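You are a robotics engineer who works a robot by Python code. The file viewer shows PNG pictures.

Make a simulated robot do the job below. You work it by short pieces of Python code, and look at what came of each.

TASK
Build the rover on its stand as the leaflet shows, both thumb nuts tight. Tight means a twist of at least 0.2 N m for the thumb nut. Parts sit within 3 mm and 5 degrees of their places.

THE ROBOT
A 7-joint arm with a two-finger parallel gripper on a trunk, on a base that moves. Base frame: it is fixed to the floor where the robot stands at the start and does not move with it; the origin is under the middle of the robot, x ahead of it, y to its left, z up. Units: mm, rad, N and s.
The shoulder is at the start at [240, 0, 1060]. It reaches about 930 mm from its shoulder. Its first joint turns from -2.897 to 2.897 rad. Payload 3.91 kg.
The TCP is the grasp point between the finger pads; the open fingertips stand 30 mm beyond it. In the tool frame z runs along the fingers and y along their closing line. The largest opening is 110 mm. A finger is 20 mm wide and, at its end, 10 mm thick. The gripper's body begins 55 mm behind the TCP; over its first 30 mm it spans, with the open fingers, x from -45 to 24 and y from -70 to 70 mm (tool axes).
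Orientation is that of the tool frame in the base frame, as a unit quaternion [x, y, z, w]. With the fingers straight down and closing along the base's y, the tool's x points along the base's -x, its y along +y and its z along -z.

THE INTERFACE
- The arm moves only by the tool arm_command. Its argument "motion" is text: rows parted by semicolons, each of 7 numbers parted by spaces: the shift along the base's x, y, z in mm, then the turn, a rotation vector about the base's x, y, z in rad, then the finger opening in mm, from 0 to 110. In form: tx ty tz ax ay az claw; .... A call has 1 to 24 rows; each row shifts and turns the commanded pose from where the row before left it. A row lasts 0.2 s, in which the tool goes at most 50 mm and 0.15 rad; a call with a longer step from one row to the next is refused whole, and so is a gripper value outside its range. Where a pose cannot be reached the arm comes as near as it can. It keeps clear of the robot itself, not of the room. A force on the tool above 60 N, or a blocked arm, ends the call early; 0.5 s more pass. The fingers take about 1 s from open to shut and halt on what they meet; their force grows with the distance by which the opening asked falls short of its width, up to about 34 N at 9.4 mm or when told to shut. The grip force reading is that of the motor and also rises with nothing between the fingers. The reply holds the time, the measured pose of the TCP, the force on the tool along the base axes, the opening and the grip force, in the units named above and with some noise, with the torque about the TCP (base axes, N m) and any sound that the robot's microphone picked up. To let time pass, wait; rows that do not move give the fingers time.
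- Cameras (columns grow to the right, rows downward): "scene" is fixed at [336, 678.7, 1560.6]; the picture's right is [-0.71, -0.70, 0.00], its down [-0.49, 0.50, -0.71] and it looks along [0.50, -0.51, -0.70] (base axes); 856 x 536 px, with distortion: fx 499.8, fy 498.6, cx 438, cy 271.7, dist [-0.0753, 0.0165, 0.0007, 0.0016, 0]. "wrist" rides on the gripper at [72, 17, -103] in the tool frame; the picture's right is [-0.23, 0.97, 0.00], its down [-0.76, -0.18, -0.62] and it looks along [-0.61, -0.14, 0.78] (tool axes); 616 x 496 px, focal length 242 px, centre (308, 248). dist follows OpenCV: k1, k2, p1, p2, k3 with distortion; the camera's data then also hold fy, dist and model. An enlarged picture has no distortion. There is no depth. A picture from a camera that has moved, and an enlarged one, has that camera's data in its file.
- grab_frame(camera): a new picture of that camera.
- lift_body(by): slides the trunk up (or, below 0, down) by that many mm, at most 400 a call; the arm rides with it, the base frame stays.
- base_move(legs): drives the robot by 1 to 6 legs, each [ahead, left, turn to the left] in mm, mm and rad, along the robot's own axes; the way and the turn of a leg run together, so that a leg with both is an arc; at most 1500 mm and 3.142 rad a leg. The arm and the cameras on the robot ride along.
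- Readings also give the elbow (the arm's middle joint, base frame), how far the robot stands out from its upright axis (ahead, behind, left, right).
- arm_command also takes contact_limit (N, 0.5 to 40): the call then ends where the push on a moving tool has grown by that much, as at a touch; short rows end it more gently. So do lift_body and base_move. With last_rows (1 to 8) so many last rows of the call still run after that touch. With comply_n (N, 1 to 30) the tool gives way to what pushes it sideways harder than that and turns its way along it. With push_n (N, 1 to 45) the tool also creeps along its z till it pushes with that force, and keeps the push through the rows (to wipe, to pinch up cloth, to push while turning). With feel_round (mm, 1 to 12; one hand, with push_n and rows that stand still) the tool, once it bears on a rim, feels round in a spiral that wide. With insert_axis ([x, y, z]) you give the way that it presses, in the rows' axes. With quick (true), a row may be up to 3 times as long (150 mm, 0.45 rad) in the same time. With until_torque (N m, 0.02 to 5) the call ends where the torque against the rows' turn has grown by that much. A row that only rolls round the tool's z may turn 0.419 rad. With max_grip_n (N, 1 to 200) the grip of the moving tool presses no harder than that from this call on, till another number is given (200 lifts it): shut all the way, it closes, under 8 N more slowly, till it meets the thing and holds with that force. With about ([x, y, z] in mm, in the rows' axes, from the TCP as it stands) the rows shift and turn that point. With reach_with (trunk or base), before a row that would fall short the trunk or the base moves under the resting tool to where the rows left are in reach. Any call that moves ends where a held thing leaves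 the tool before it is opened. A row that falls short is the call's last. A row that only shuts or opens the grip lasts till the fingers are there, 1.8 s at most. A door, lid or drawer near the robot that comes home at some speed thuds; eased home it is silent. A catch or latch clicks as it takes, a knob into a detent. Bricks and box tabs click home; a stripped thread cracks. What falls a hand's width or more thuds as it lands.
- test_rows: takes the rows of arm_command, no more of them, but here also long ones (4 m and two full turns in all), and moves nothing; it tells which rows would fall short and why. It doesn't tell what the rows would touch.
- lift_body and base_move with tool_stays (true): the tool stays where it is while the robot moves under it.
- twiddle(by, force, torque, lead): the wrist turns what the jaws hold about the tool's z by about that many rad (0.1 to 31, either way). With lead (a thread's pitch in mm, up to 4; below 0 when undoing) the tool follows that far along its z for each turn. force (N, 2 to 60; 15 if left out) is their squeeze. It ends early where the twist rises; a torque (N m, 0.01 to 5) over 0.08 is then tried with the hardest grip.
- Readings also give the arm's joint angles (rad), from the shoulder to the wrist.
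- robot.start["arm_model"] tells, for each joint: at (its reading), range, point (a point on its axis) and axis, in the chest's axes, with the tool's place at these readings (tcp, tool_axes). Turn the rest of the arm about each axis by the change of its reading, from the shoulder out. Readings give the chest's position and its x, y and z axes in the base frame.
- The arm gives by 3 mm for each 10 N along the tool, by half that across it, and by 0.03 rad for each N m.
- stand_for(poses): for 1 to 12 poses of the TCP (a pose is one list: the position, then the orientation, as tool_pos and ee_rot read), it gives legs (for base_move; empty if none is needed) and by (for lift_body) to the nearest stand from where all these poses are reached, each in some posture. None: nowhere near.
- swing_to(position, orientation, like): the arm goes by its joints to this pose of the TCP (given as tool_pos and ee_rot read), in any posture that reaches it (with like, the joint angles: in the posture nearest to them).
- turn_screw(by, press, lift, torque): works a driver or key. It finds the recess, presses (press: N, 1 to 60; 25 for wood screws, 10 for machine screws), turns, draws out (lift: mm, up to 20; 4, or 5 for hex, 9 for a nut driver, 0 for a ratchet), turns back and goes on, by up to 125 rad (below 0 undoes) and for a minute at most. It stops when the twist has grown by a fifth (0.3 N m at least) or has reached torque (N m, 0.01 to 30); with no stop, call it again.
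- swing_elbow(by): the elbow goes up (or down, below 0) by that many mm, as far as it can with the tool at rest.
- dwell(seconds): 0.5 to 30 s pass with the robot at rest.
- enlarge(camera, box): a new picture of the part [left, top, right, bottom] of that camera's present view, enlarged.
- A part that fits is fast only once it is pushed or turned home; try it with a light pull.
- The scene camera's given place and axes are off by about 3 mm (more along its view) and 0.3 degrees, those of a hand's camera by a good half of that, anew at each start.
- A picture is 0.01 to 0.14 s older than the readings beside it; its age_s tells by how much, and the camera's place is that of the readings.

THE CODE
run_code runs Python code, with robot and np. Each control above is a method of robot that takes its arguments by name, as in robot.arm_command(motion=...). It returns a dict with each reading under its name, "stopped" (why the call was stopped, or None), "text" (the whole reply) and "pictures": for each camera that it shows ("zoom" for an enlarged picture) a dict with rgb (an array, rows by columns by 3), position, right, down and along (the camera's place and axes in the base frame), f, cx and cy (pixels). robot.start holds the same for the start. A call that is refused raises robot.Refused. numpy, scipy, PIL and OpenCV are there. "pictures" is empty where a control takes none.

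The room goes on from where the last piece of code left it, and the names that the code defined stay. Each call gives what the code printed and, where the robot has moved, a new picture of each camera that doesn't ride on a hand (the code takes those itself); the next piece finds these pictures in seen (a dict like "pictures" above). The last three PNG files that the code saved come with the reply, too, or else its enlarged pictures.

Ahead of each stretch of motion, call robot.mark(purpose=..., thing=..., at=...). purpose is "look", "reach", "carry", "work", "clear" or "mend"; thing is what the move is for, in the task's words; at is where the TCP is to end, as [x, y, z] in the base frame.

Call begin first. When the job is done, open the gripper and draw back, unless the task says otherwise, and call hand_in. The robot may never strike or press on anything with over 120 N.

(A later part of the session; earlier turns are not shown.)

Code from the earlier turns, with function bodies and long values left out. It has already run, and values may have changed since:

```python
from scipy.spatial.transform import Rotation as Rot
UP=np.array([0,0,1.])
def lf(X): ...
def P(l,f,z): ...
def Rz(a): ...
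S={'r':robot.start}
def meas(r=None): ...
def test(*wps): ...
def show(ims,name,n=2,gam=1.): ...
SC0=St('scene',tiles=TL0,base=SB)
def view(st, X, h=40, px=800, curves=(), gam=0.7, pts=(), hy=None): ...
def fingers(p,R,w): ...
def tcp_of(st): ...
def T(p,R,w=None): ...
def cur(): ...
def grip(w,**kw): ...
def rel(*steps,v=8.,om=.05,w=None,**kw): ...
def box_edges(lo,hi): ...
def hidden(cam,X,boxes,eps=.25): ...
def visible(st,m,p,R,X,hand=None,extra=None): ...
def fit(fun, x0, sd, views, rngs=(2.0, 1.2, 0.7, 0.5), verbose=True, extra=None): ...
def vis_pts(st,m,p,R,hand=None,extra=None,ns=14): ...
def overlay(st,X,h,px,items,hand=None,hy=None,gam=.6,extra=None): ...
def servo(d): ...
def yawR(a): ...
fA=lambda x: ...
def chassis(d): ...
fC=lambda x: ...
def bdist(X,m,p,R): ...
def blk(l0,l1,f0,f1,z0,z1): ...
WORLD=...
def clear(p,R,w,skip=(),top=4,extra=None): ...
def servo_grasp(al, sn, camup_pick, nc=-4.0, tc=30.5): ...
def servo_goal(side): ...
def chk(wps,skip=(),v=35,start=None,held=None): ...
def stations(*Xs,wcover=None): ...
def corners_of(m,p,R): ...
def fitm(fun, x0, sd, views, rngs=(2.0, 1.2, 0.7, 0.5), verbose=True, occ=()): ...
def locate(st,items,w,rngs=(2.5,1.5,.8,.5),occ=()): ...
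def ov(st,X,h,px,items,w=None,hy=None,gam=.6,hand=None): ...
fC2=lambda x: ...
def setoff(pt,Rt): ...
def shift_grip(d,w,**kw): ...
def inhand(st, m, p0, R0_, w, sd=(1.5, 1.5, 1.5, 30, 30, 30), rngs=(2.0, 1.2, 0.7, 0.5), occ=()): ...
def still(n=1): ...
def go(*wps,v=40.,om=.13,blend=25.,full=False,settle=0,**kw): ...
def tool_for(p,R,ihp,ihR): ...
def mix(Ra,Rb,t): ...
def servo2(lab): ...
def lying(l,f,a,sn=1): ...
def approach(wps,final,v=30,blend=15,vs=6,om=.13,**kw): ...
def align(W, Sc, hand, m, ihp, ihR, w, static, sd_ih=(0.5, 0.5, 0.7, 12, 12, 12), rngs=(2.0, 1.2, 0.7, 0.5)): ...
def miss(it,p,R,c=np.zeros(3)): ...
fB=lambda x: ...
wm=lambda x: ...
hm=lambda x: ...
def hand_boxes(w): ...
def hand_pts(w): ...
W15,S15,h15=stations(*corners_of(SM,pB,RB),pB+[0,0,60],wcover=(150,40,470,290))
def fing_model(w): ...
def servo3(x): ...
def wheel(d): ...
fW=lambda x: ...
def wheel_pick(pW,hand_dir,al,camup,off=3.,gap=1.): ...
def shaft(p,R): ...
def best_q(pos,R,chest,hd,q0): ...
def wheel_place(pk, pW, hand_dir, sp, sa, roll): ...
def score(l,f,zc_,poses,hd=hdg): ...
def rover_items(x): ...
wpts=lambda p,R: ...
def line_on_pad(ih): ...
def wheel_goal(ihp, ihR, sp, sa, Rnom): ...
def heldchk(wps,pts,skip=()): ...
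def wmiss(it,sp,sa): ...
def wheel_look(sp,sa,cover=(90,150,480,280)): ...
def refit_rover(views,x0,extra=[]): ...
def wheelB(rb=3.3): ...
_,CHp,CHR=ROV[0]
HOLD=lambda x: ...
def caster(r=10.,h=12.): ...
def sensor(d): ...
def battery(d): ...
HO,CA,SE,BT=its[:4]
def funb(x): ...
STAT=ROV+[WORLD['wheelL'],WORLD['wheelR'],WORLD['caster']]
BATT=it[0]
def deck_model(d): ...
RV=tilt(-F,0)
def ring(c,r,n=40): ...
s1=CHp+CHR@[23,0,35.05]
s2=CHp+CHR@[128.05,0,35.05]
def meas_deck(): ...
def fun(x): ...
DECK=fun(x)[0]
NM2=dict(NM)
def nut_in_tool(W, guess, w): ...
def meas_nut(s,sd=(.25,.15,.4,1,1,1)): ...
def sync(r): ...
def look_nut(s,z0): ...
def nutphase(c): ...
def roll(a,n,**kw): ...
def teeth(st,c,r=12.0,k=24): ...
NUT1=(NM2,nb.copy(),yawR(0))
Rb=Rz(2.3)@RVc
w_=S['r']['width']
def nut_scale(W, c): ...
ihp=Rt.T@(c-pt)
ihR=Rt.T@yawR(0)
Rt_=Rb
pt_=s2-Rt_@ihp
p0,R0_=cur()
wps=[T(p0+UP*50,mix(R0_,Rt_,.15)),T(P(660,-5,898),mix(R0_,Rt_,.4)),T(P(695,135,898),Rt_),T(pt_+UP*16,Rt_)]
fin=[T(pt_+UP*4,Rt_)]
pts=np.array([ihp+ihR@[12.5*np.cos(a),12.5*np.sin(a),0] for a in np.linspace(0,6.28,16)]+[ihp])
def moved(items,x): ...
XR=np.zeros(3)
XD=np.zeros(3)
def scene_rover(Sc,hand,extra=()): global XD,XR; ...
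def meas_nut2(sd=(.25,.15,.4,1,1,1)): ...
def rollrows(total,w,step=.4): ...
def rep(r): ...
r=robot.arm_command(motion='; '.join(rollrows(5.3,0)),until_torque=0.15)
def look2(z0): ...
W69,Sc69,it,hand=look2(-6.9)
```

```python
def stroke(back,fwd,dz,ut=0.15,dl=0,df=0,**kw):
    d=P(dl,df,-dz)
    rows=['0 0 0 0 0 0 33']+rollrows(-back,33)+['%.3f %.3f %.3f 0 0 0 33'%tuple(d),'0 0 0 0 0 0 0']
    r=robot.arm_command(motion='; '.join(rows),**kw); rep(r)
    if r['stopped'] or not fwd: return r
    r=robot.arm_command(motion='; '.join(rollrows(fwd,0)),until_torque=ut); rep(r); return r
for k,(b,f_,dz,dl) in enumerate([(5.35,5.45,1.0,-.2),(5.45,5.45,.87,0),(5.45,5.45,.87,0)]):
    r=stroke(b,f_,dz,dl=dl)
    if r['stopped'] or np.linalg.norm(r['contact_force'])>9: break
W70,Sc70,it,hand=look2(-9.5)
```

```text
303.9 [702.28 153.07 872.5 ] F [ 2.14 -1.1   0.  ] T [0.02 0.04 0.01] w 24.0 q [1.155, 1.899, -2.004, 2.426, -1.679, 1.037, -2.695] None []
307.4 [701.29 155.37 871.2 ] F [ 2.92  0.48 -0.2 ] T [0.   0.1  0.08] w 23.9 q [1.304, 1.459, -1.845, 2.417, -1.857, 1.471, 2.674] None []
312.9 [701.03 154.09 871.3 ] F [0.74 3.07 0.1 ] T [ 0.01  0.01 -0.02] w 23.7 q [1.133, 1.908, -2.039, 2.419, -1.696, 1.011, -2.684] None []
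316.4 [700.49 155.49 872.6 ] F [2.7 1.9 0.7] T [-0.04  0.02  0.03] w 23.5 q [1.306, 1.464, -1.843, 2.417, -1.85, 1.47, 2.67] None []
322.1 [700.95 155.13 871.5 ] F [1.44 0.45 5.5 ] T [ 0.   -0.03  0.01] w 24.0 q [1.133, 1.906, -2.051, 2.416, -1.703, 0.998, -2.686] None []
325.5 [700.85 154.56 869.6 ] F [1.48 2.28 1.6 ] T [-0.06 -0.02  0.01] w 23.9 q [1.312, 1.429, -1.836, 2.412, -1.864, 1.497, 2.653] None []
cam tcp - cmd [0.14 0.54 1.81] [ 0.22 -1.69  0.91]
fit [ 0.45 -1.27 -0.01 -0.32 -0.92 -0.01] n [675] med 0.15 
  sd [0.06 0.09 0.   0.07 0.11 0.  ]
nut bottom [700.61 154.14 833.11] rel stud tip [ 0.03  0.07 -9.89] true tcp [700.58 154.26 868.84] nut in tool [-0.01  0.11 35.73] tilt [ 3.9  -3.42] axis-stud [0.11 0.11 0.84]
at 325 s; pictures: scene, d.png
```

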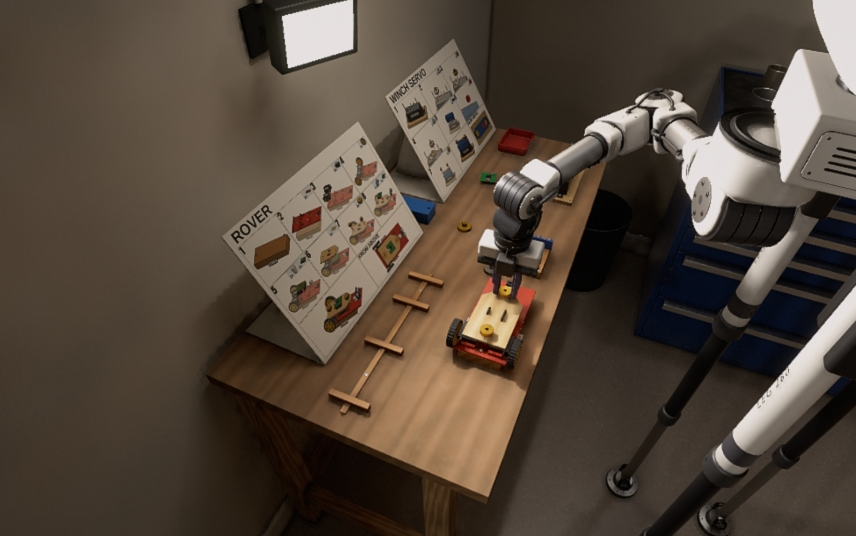

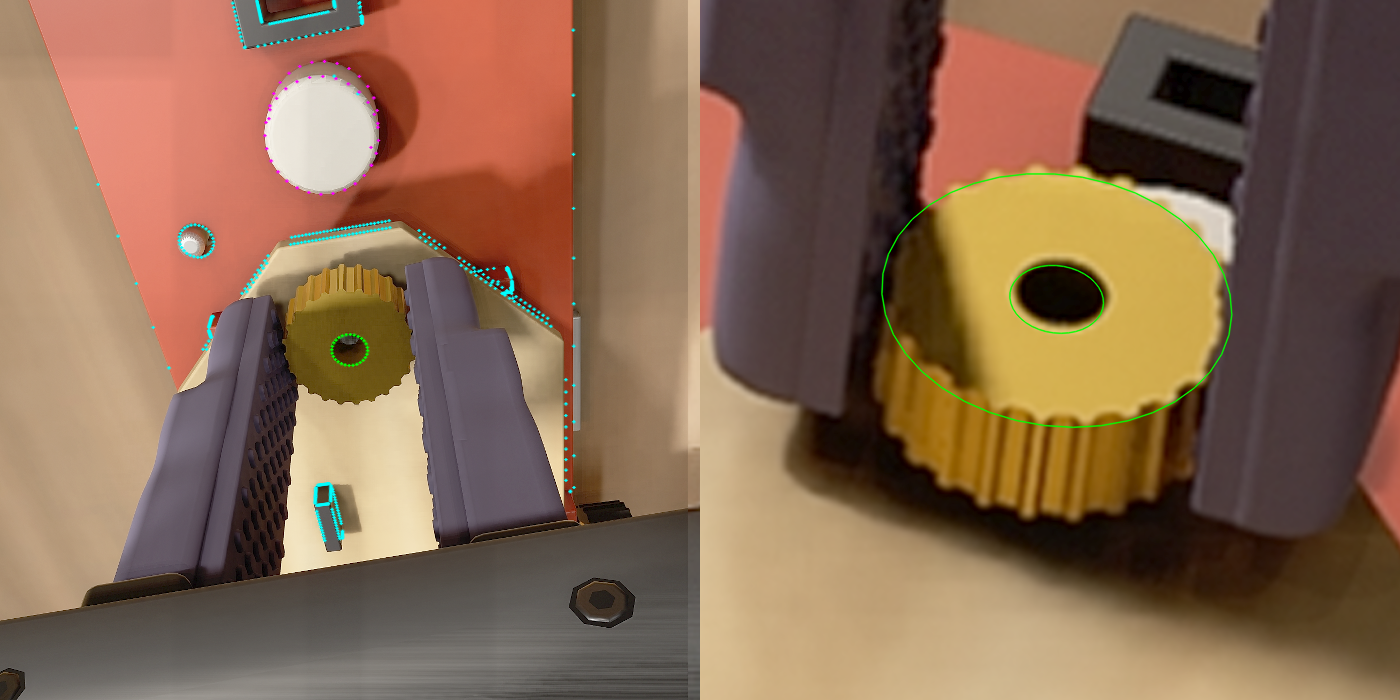

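```python
r=stroke(5.45,0,0.9,max_grip_n=200)
r=robot.arm_command(motion='; '.join(rollrows(5.4,0,step=.25)),until_torque=0.15); rep(r)
```

```text
330.4 [700.95 155.67 868.7 ] F [1.38 0.86 0.8 ] T [-0.04  0.02  0.  ] w 23.7 q [1.124, 1.901, -2.058, 2.412, -1.71, 1.002, -2.679] None []
334.7 [702.36 155.35 868.6 ] F [ 1.24 -0.16  0.4 ] T [-0.03  0.04 -0.1 ] w 23.5 q [1.262, 1.599, -1.883, 2.412, -1.787, 1.344, 1.206] stopped in row 18: the torque grew by the amount asked; the commanded pose is now the measured one []
at 335 s; pictures: scene
```

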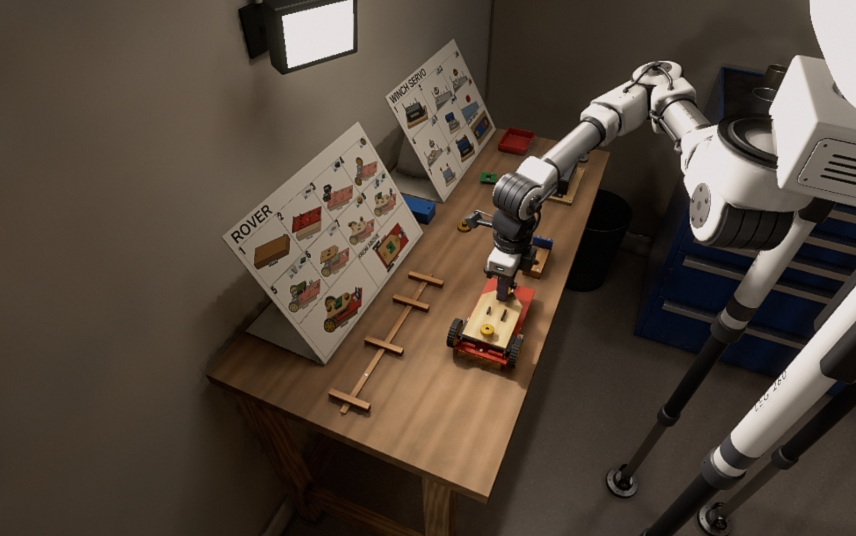

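```python
tq=0
for i in range(8):
    a=0.04 if tq<0.2 else 0.025
    r=robot.arm_command(motion='; '.join(['0 0 0 0 0 %.3f 0'%-a]*4),until_torque=0.45 if i==0 else 0.25); rep(r); tq=r['ft_torque'][2]
    if r['stopped'] or tq>=0.295: break
W71,Sc71,it,hand=look2(-10.2)
```

```text
336.7 [701.36 155.18 869.5 ] F [-0.46 -1.57 -3.  ] T [-0.12  0.01  0.11] w 23.5 q [1.264, 1.588, -1.876, 2.416, -1.792, 1.361, 1.361] None []
338.3 [702.21 154.65 870.  ] F [-1.84  0.04 -2.2 ] T [-0.03 -0.03  0.19] w 23.5 q [1.265, 1.576, -1.868, 2.416, -1.792, 1.375, 1.515] None []
339.5 [701.41 155.31 870.1 ] F [ 2.76 -2.15 -6.7 ] T [-0.01 -0.    0.23] w 23.5 q [1.274, 1.562, -1.862, 2.419, -1.799, 1.388, 1.67] None []
340.7 [701.57 155.48 869.9 ] F [-0.63 -2.82 -3.3 ] T [0.   0.02 0.24] w 23.5 q [1.278, 1.552, -1.859, 2.416, -1.801, 1.395, 1.765] None []
341.7 [701.47 155.44 870.  ] F [-0.13 -1.34 -5.1 ] T [-0.13 -0.05  0.26] w 23.5 q [1.281, 1.545, -1.855, 2.417, -1.805, 1.403, 1.861] None []
342.6 [701.66 155.51 870.2 ] F [-2.01 -5.06 -3.4 ] T [ 0.01 -0.04  0.32] w 23.5 q [1.283, 1.536, -1.852, 2.416, -1.803, 1.412, 1.95] None []
cam tcp - cmd [ 1.46 -1.    0.59] [ 0.58 -0.68  1.  ]
fit [ 0.82 -0.45 -0.01  0.19  0.13 -0.01] n [621] med 0.17 
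  sd [0.07 0.1  0.   0.08 0.17 0.  ]
nut bottom [701.01 154.88 834.23] rel stud tip [ 0.04 -0.   -8.77] true tcp [700.98 154.38 868.02] nut in tool [ 0.5   0.33 33.8 ] tilt [-2.59 -2.61] axis-stud [-0.05 -0.57  0.02]
at 343 s; pictures: scene, d.png
```

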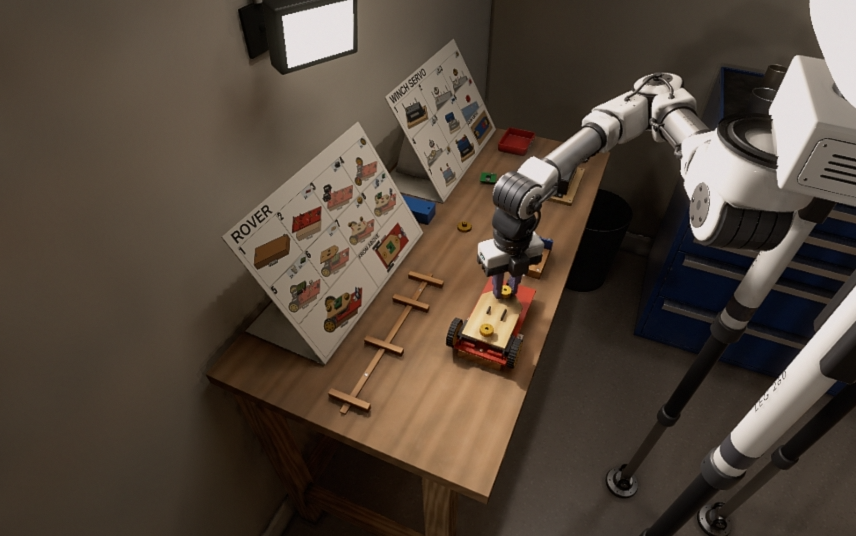

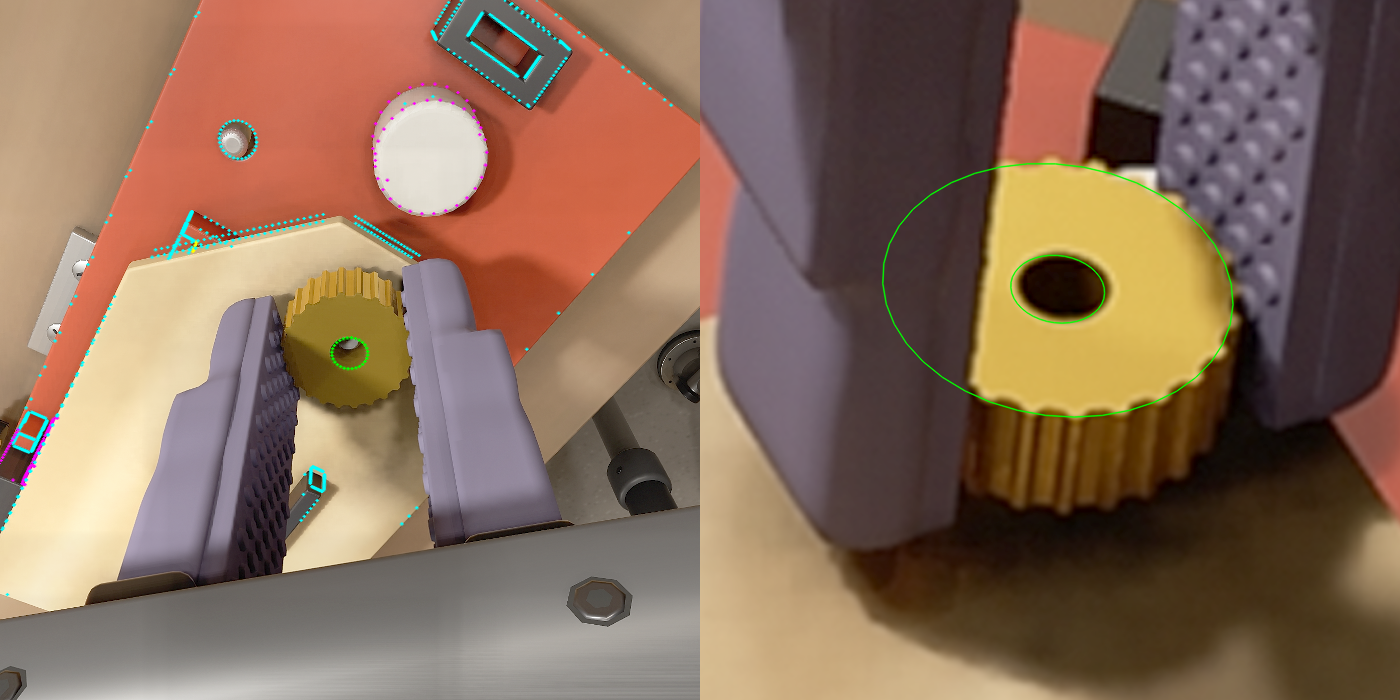

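```python
def moved6(items,x):
    c0=CHp+CHR@[70,0,0]; Q=Rot.from_rotvec(P(x[3],x[4],x[5])).as_matrix(); return [(m,c0+Q@(p-c0)+P(x[0],x[1],x[2]),Q@R) for m,p,R in items]
BASE=STAT+[BATT,NUT1]+moved([DECK],np.array([-.6,.3,0.]))
def fit6(W,Sc,hand,items,x0=np.zeros(6)):
    def fun(x): W.d=x[6:].copy(); return moved6(items,x)
    x=fitm(fun,np.r_[x0,np.zeros(6)],[.7,.7,1,.01,.01,.01]+[1.2]*3+[2.5]*3,[(W,(0,0,hand[2])),(Sc,hand)]); print('rot mrad',x[3:6]*1000); return x[:6]
x6=fit6(W71,Sc71,hand,STAT+[BATT,NUT1],np.array([.5,-.6,0,0,0,-.007]))
o=moved6(STAT,x6)[0]; print('rear',lf(o[1]),'socket base',lf(o[1]+o[2]@[181,0,0]))
```

```text
fit [ 1.08 -0.5   1.2  -0.01  0.   -0.    0.63  0.11  0.82 -0.75  0.15 -0.09] n [287, 465] med 0.14 
  sd [0.16 0.38 0.48 0.   0.   0.   0.44 0.65 0.32 2.23 1.96 2.01]
rot mrad [-14.14   2.58  -0.92]
rear [702.12  26.8  808.16] socket base [701.19 207.77 810.71]
at 343 s; pictures: none, as the robot has not moved
```

```python
r=robot.arm_command(motion='0 0 -0.8 0 0 0 0; 0 0 -1.0 0 0 0 0; 0 0 -0.8 0 0 0 0'); rep(r)
W72,Sc72,hand=stations(CHp+CHR@[-20,66,20],CHp+CHR@[-20,-66,20],CHp+CHR@[190,50,0],CHp+CHR@[190,-50,0],s2+UP*30,CHp+CHR@[0,42,45],CHp+CHR@[0,-42,45])
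x6=fit6(W72,Sc72,hand,STAT+[BATT,NUT1],np.array([.7,-.6,0,0,0,-.004]))
o=moved6(STAT,x6)[0]; print('rear',lf(o[1]),'socket base',lf(o[1]+o[2]@[181,0,0]))
# sensor and board as seen now
Sc72.around([SE[1]+P(-30,-15,-25),SE[1]+P(30,20,30)],m=10)
W72.around([SE[1]+P(-30,-15,-25),SE[1]+P(30,20,30)],m=10)
show([ov(SC0,SE[1]+UP*8,40,600,[SE]),ov(W72,SE[1]+UP*8,40,600,[SE]),ov(W15,SE[1]+UP*8,40,600,[SE]),ov(Sc72,SE[1]+UP*8,40,600,[SE])],'d.png',2)
```

```text
343.4 [700.51 155.71 867.7 ] F [-1.79 -0.91  1.7 ] T [0.16 0.07 0.14] w 23.5 q [1.288, 1.532, -1.857, 2.416, -1.81, 1.407, 1.955] None []
cam tcp - cmd [ 1.45 -0.67 -0.36] [ 2.39  0.47 -0.15]
fit [ 0.65 -0.53  0.28 -0.    0.   -0.01  0.94  0.88  0.63 -0.87  0.02 -0.07] n [353, 519] med 0.15 
  sd [0.12 0.37 0.46 0.   0.   0.   0.4  0.61 0.29 2.17 1.88 1.7 ]
rot mrad [-3.76  0.84 -6.33]
rear [702.06  26.76 807.96] socket base [700.16 207.75 808.64]
at 343 s; pictures: scene, d.png
```

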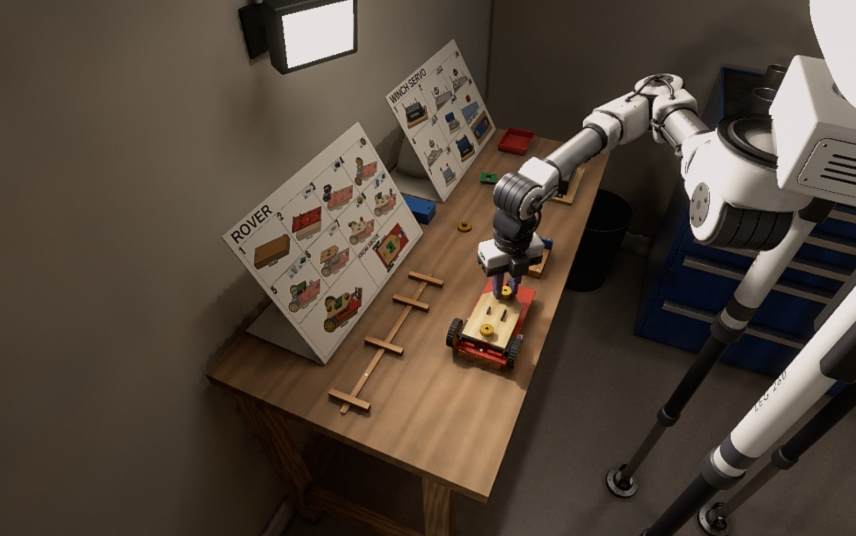

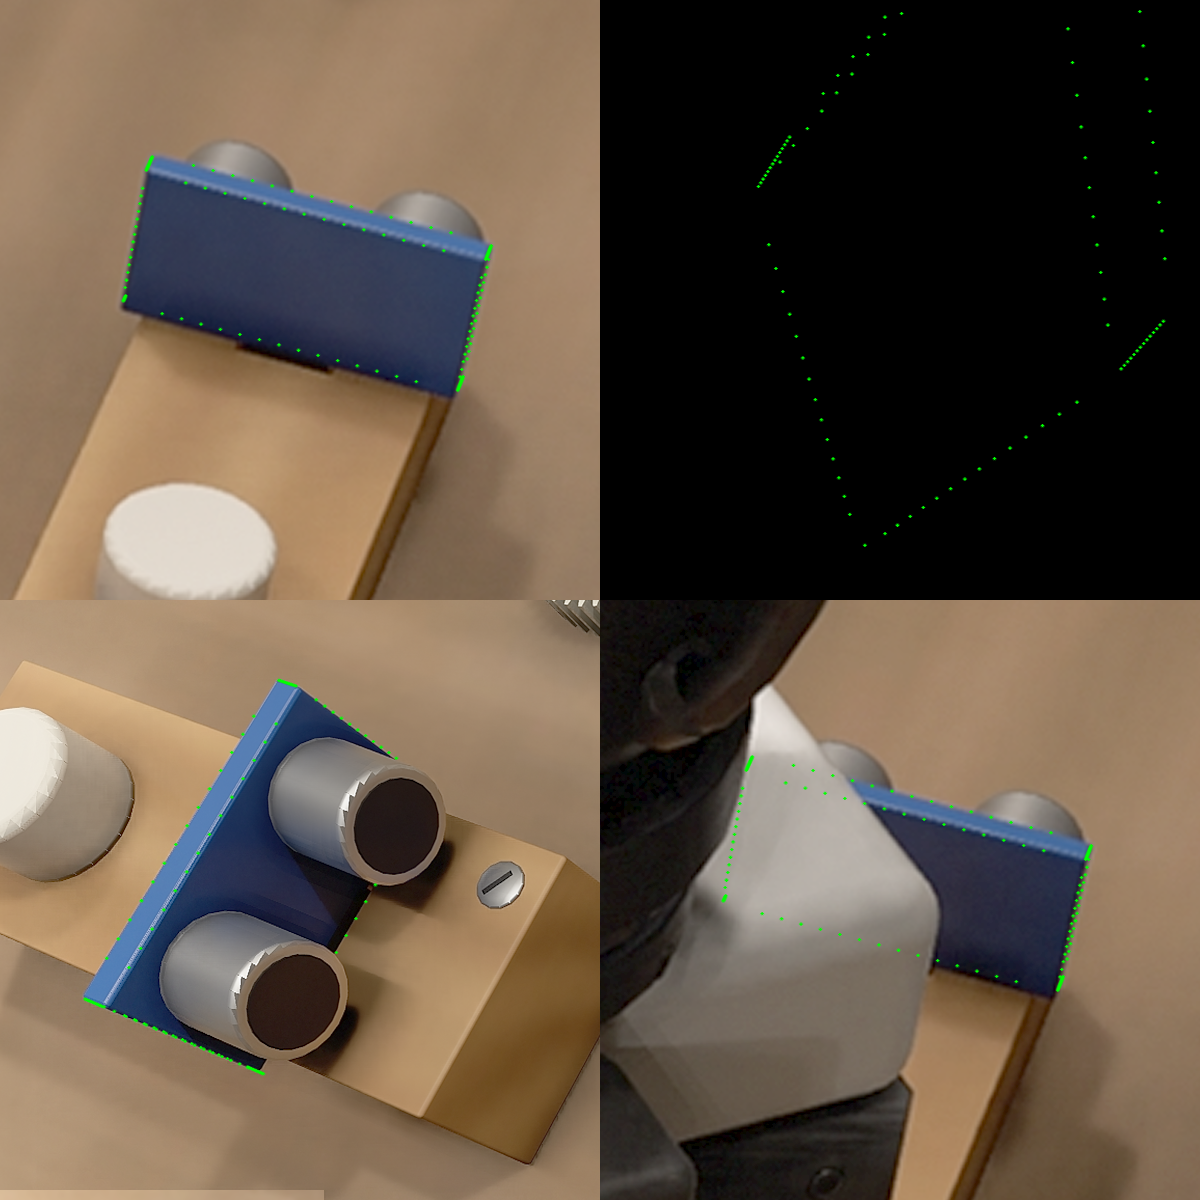

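```python
XR=np.array([.6,-.6,-.0065]); 
NUT2=(NM2,s2-UP*10.26,yawR(0))
WORLD['nutA']=(dict(box=[((-12.5,-12.5,0),(12.5,12.5,15.1))]),NUT2[1].copy(),yawR(0))
pt,Rt=tcp_of(W72); setoff(pt,Rt); print(lf(S['off']),S['roff'])
S['off']=P(0,-0.5,-0.5); S['roff']=np.array([0,0,0.])
p0,R0_=cur()
Rs=SE[2]@yawR(0).T@RV; ps=SE[1]+SE[2]@[1.0,0,35]
wps=[T(p0+UP*27,R0_,37),T(P(688,270,893),mix(R0_,Rs,.55),55),T(ps+UP*42,Rs,62)]
fin=[T(ps+UP*20,Rs,62)]
print(Rot.from_matrix(Rs@R0_.T).as_rotvec())
chk(wps+fin,skip=('nutA',),start=(S['cp'],S['cR'],36)); chk(wps+fin,skip=[k for k in WORLD if k!='nutA'],start=(S['cp'],S['cR'],36))
test(*wps,*fin,T(ps,Rs,62))
robot.mark(purpose='clear',thing='thumb nut',at=(p0+UP*27).tolist())
grip(36)
robot.mark(purpose='reach',thing='sensor',at=ps.tolist())
approach(wps,fin,v=36,blend=10,vs=9,om=.145)
W73,Sc73,hand=stations(SE[1]+P(-30,-85,-20),SE[1]+P(30,-85,-20),SE[1]+P(-30,30,25),SE[1]+P(30,30,25))
Sc73.around([CHp+CHR@[200,60,0],CHp+CHR@[200,-60,0],CHp+CHR@[-20,70,20],CHp+CHR@[-20,-70,20],s2+UP*10],m=10)
pt,Rt=locate(W73,[SE,HO],62); print('sensor in tool',Rt.T@(SE[1]-pt))
show([ov(W73,SE[1]+UP*8,55,700,[SE,HO],w=62),view(Sc73,CHp+CHR@[90,0,20],110,700)],'d.png',2)
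```

```text
[ 0.04 -1.2  -0.24] [ 0.  0. -0.]
[ 0.   -0.    2.38]
min clearance (8.1, 'sensor', [1.0, -31.0, 30.0], [675.0, 363.0, 857.0])
min clearance (0.7, 'nutA', [1.0, 18.0, 30.0], [701.0, 156.0, 874.0])
every row is in reach
t 344.2 lf [702.39 156.12 867.2 ] err lf [ 1.88  0.4  -0.5 ] rerr [-1.77 -7.79 -7.81] 
 F(lf) [ 0.5  -0.45  0.  ] T [-0.01  0.02  0.04] w 36.5 g 0.1 q [1.285, 1.534, -1.857, 2.416, -1.817, 1.41, 1.969] 
  {'mean force': [-1.44, 0.53, -0.32]} 
t 349.2 lf [674.41 362.8  858.2 ] err lf [-0.21  0.05  0.81] rerr [  6.08  -1.74 -11.42] 
 F(lf) [ 0.5   0.09 -0.8 ] T [-0.04  0.03  0.02] w 61.5 g 0.1 q [1.744, 1.709, -1.936, 2.234, -1.684, 1.196, -1.084] 
  {} 
cam tcp - cmd [-1.29 -0.35  0.43] [  6.67  -0.46 -12.02]
fit [-0.73 -0.53 -0.2   0.25 -0.22 -0.82] n [79] med 0.07 
  sd [0.39 0.41 0.35 2.3  2.31 2.2 ]
true tcp [672.73 361.66 857.63] - cmd [-1.9  -1.08  0.24] [  6.83   0.24 -11.51]
sensor in tool [ 0.07  1.77 55.75]
at 349 s; pictures: scene, d.png
```

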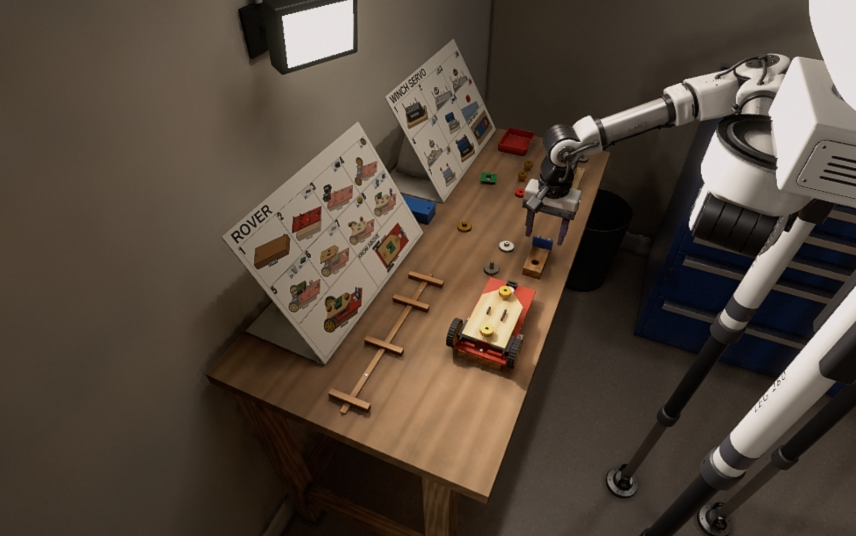

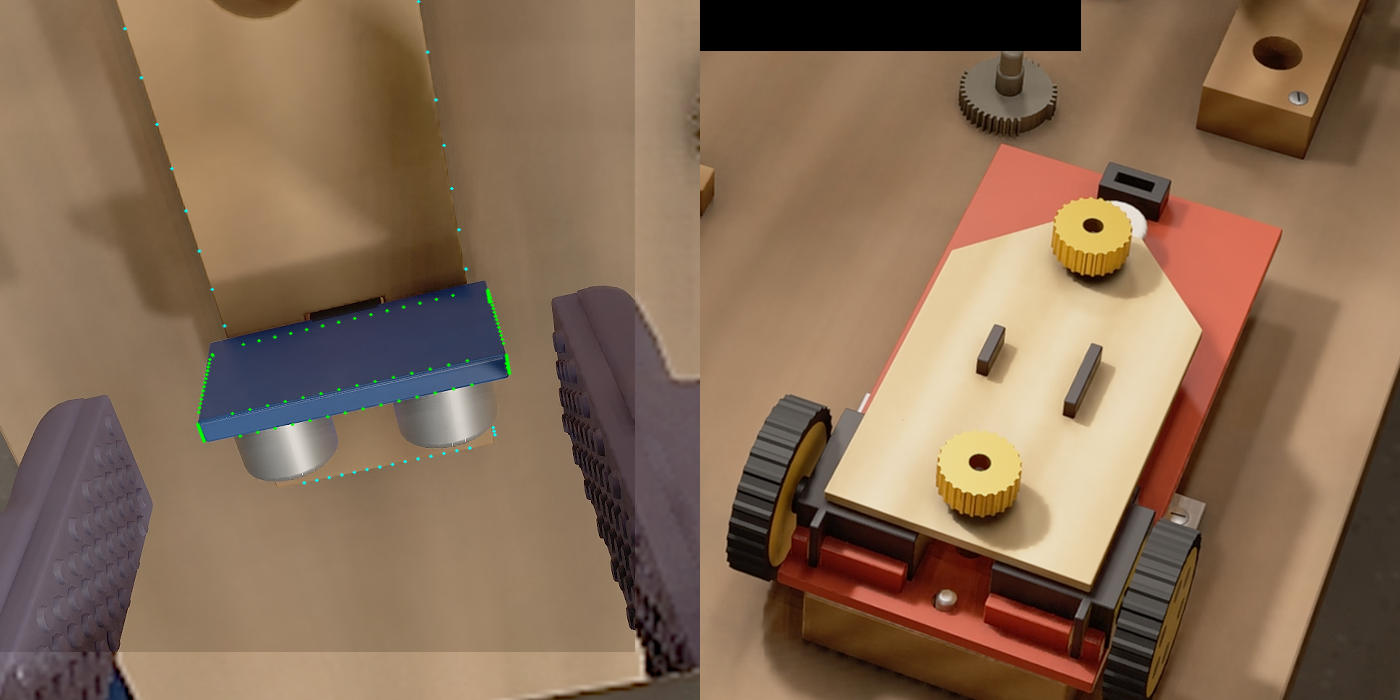

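```python
def sens_model(t,hw,z0,z1):
    return dict(box=[((-t,-hw,z0),(t,hw,z1))],occ=[(np.array(lo)+[t-1.949,0,0],np.array(hi)+[t-1.949,0,0]) for lo,hi in SE[0]['occ']])
def fun(x):
    W73.d=x[9:15].copy()
    return [(sens_model(*x[5:9]),P(x[0],x[1],801.89),yawR(x[2])@Rot.from_rotvec([x[3],x[4],0]).as_matrix()),HO]
x=fitm(fun,np.r_[674.62,361.25,0,0,0,1.6,22.87,0,24.2,W73.d],[1,1,.02,.02,.03,.5,.5,1,1]+[1.2]*3+[2.5]*3,[(SC0,None),(W15,None),(W73,(0,0,62)),(Sc73,hand)],rngs=(1.5,1,.6,.4))
print(x[2:5]*1000)
SE2=fun(x)[0]; pt,Rt=tcp_of(W73); print('sensor in tool',Rt.T@(SE2[1]-pt),lf(pt))
def fun(x): return moved6(STAT+[BATT],x[:6])+moved6([DECK],np.r_[x[6:9],x[3:5],x[9]])+moved6([(NM2,s1+UP*x[10],yawR(0)),(NM2,s2+UP*x[11],yawR(0))],x[:6])
x=fitm(fun,[.6,-.6,0,0,0,-.006,0,-.3,0,-.007,-10.26,-10.26],[.6,.6,.05,.0005,.0005,.005,.6,.6,.7,.005,1,1],[(Sc73,None)])
ALL=fun(x); print(x[[5,9]]*1000,'deck',lf(ALL[7][1]),'chassis',lf(ALL[0][1]))
show([ov(W73,SE[1]+UP*8,35,700,[SE2,HO],w=62),ov(Sc73,CHp+CHR@[90,0,20],110,700,ALL)],'d.png',2)
```

```text
fit [674.72 360.98   0.     0.01   0.01   1.8   22.87  -0.17  24.16  -0.79  -0.59  -0.2    0.12   0.1   -1.22] n [103, 85, 66, 111] med 0.06 
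  sd [0.11 0.43 0.01 0.01 0.02 0.12 0.06 0.4  0.13 0.39 0.42 0.4  2.31 2.31 2.2 ]
[ 3.14  6.84 14.38]
sensor in tool [ 0.31  1.88 55.72] [672.71 361.63 857.6 ]
fit [ 0.51 -0.62  0.   -0.    0.   -0.01 -0.08 -0.29  0.07 -0.01 -9.78 -9.68] n [772] med 0.15 
  sd [0.05 0.09 0.05 0.   0.   0.   0.12 0.38 0.46 0.   0.35 0.32]
[ -8.41 -11.41] deck [701.73  49.41 832.44] chassis [702.07  26.67 807.95]
at 349 s; pictures: d.png
```

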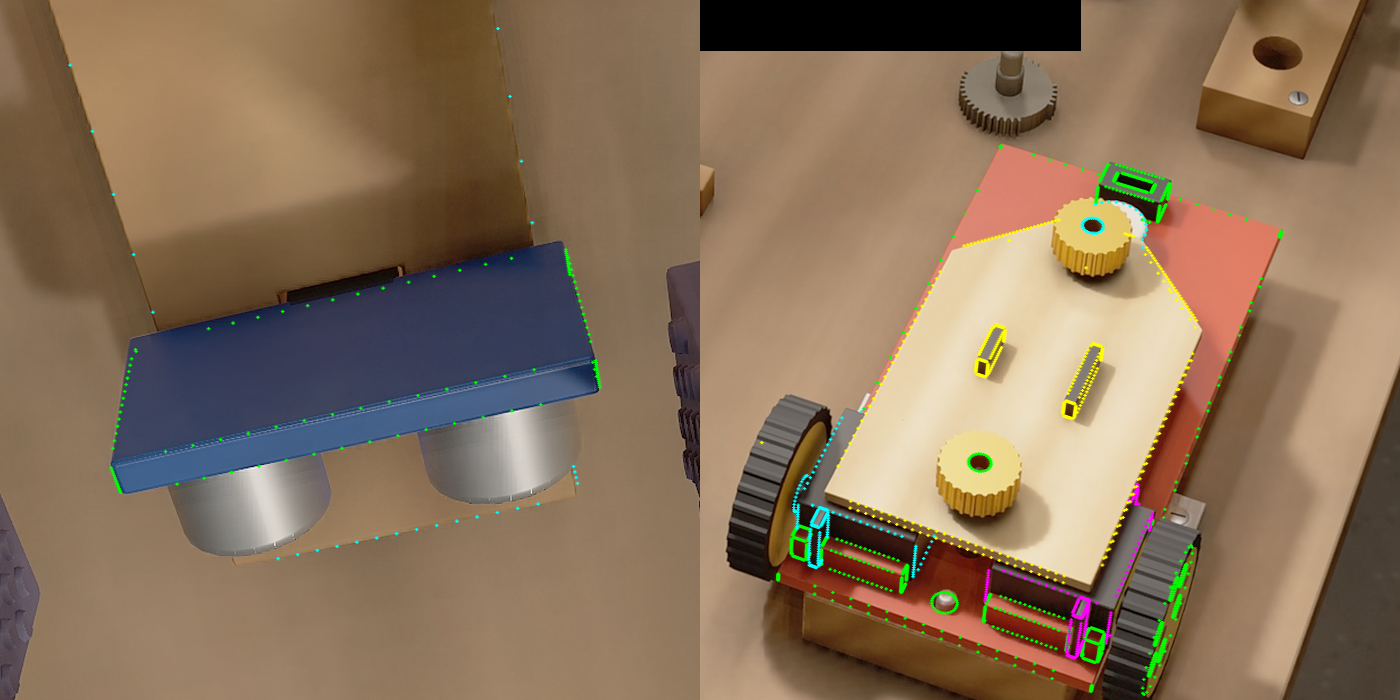

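```python
def fun(x):
    W73.d=x[9:15].copy()
    return [(sens_model(*x[5:9]),P(x[0],x[1],801.89),yawR(x[2])@Rot.from_rotvec([x[3],x[4],0]).as_matrix()),HO]
for lean,z0 in ((.07,1.),(0.04,0.5)):
    x=fitm(fun,np.r_[674.62,361.25-24*lean,0,0,lean,1.6,22.87,z0,24.2,W73.d],[1,1.5,.02,.02,.06,.5,.5,1.5,1]+[1.2]*3+[2.5]*3,[(SC0,None),(W15,None),(W73,(0,0,62)),(Sc73,hand)],rngs=(1.,.7,.5,.4))
    print(x[2:5]*1000)
SE2=fun(x)[0]
show([ov(s_,SE[1]+UP*8,30,700,[SE2,HO],gam=.45) for s_ in (W73,W15,SC0)]+[view(W15,SE[1],12,700,gam=.4)],'d.png',2)
```

```text
fit [674.65 359.89   0.     0.     0.06   1.82  22.86   0.62  24.19  -0.83  -0.65  -0.17  -0.09   0.32  -1.34] n [99, 85, 77, 101] med 0.05 
  sd [0.1  0.44 0.01 0.01 0.02 0.13 0.06 0.41 0.14 0.4  0.42 0.37 2.31 2.31 2.26]
[ 3.56  4.35 59.77]
fit [674.66 360.22   0.     0.     0.04   1.84  22.86   0.42  24.18  -0.87  -0.66  -0.23  -0.22   0.6   -1.6 ] n [100, 88, 68, 106] med 0.05 
  sd [0.1  0.32 0.01 0.01 0.01 0.14 0.06 0.29 0.13 0.39 0.43 0.38 2.31 2.3  2.19]
[ 3.79  4.72 44.43]
at 349 s; pictures: d.png
```

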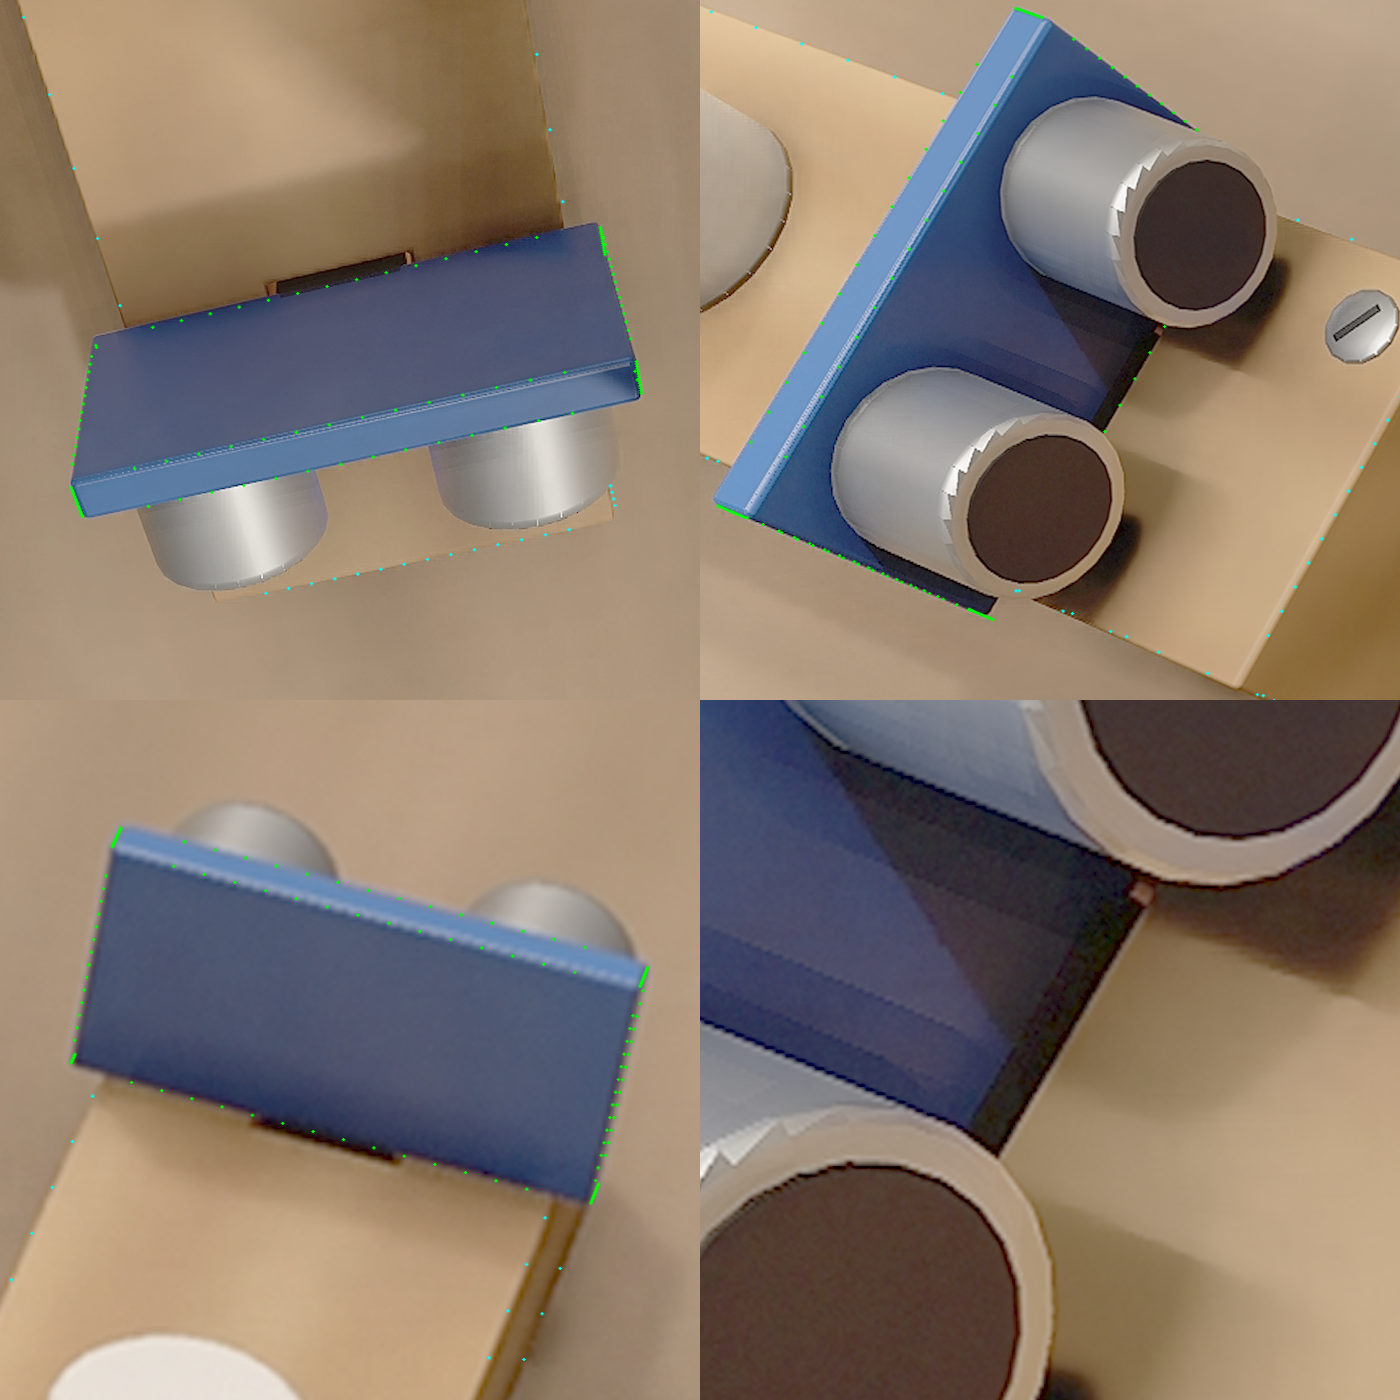

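```python
for lean,z0 in ((.12,2.3),(0.09,1.6)):
    x=fitm(fun,np.r_[674.62,361.25-24*lean,0,0,lean,1.7,22.87,z0,24.2,W73.d],[1,1.5,.02,.02,.06,.5,.5,1.5,1]+[1.2]*3+[2.5]*3,[(SC0,None),(W15,None),(W73,(0,0,62)),(Sc73,hand)],rngs=(.6,.4,.3,.3))
    print(x[2:5]*1000)
SE2=fun(x)[0]; xs=x.copy()
def wire(item):
    m,p,R=item; return [[p+R@a,p+R@b] for lo,hi in m['box'] for a,b in box_edges(lo,hi)]
o=SE2[1]
show([view(W15,o+P(-21,0,3),7,460,curves=wire(SE2),gam=.4),view(W15,o+P(0,0,2),7,460,curves=wire(SE2),gam=.4),view(W15,o+P(21,2,22),7,460,curves=wire(SE2),gam=.4),
      view(W73,o+P(-21,0,3),7,460,curves=wire(SE2),gam=.4),view(W73,o+P(4,0,2),7,460,curves=wire(SE2),gam=.4),view(W73,o+P(21,2,22),7,460,curves=wire(SE2),gam=.4),
      view(SC0,o+P(-21,0,3),7,460,curves=wire(SE2),gam=.4),view(SC0,o+P(4,0,2),7,460,curves=wire(SE2),gam=.4),view(SC0,o+P(21,2,22),7,460,curves=wire(SE2),gam=.4)],'d.png',3)
```

```text
fit [674.61 359.06   0.     0.     0.1    1.93  22.85   1.38  24.2   -0.9   -0.63  -0.33  -0.26   0.7   -1.69] n [102, 74, 58, 105] med 0.07 
  sd [0.11 0.37 0.01 0.01 0.02 0.15 0.06 0.3  0.17 0.39 0.43 0.48 2.31 2.32 2.18]
[ 1.33  2.67 97.71]
fit [674.63 359.48   0.     0.     0.07   1.87  22.87   1.01  24.26  -0.95  -0.64  -0.62  -0.28   0.7   -1.56] n [98, 84, 57, 106] med 0.05 
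  sd [0.1  0.45 0.01 0.01 0.02 0.14 0.06 0.4  0.14 0.39 0.43 0.71 2.32 2.31 2.17]
[ 1.79  3.76 74.35]
at 349 s; pictures: d.png
```

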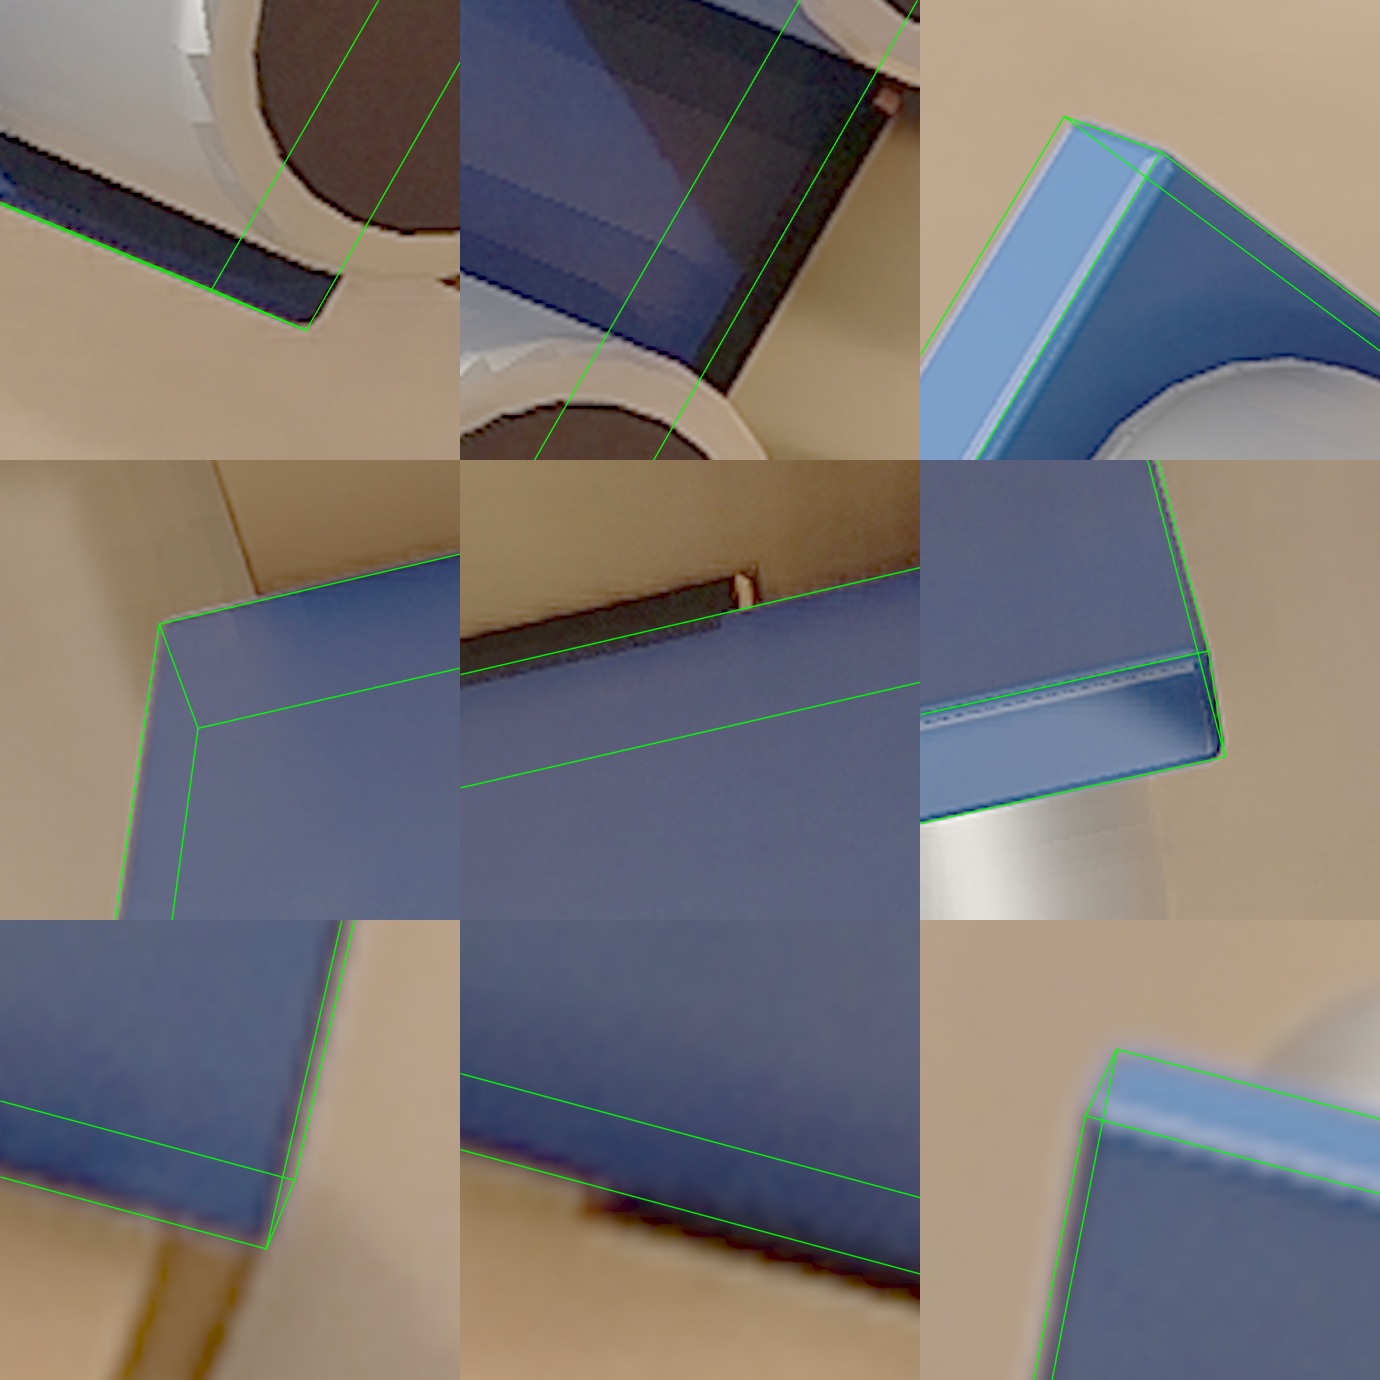

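```python
SEM=sens_model(1.93,22.87,1.05,24.25); SE2=(SEM,SE2[1],SE2[2]); WORLD['sensor']=SE2
pt,Rt=tcp_of(W73); setoff(pt,Rt)
Rs=SE2[2]@yawR(0).T@RV; ps=SE2[1]+SE2[2]@[0.5,0,35.5]
go(T(ps+SE2[2][:,2]*10,Rs,58),T(ps,Rs,55),v=8,om=.04,blend=3,contact_limit=6)
W74,Sc74,hand=stations(SE[1]+P(-30,-85,-20),SE[1]+P(30,-85,-20),SE[1]+P(-30,30,25),SE[1]+P(30,30,25))
pt,Rt=locate(W74,[SE2,HO],55); print('sensor in tool',Rt.T@(SE2[1]-pt),1000*Rot.from_matrix(Rt@Rs.T).as_rotvec(),'lf',lf(ps-pt))
show([ov(W74,SE[1]+UP*8,45,700,[SE2,HO],w=55),view(Sc74,SE[1]+UP*12,45,700,curves=fingers(pt,Rt,55)+wire(SE2))],'d.png',2)
```

```text
t 350.6 lf [677.41 363.64 837.5 ] err lf [ 0.98 -0.37  0.79] rerr [ -1.97  -3.2  -10.58] 
 F(lf) [-0.55  0.32 -1.  ] T [ 0.01 -0.02 -0.01] w 55.4 g 0.1 q [1.744, 1.663, -1.967, 2.182, -1.663, 1.166, -1.155] 
  {} 
cam tcp - cmd [ 0.84 -1.17  1.67] [-1.01 -2.52 -9.03]
fit [-2.21 -0.17  0.78 -0.3  -1.11 -0.46] n [90] med 0.10 
  sd [0.35 0.37 0.39 2.32 2.31 2.02]
true tcp [674.9  362.64 837.69] - cmd [-1.53 -1.37  0.98] [-1.49 -1.4  -9.28]
sensor in tool [ 0.77 -0.34 35.93] [-7.83 -1.28  1.08] lf [-0.4  -0.03 -0.44]
at 351 s; pictures: scene, d.png
```

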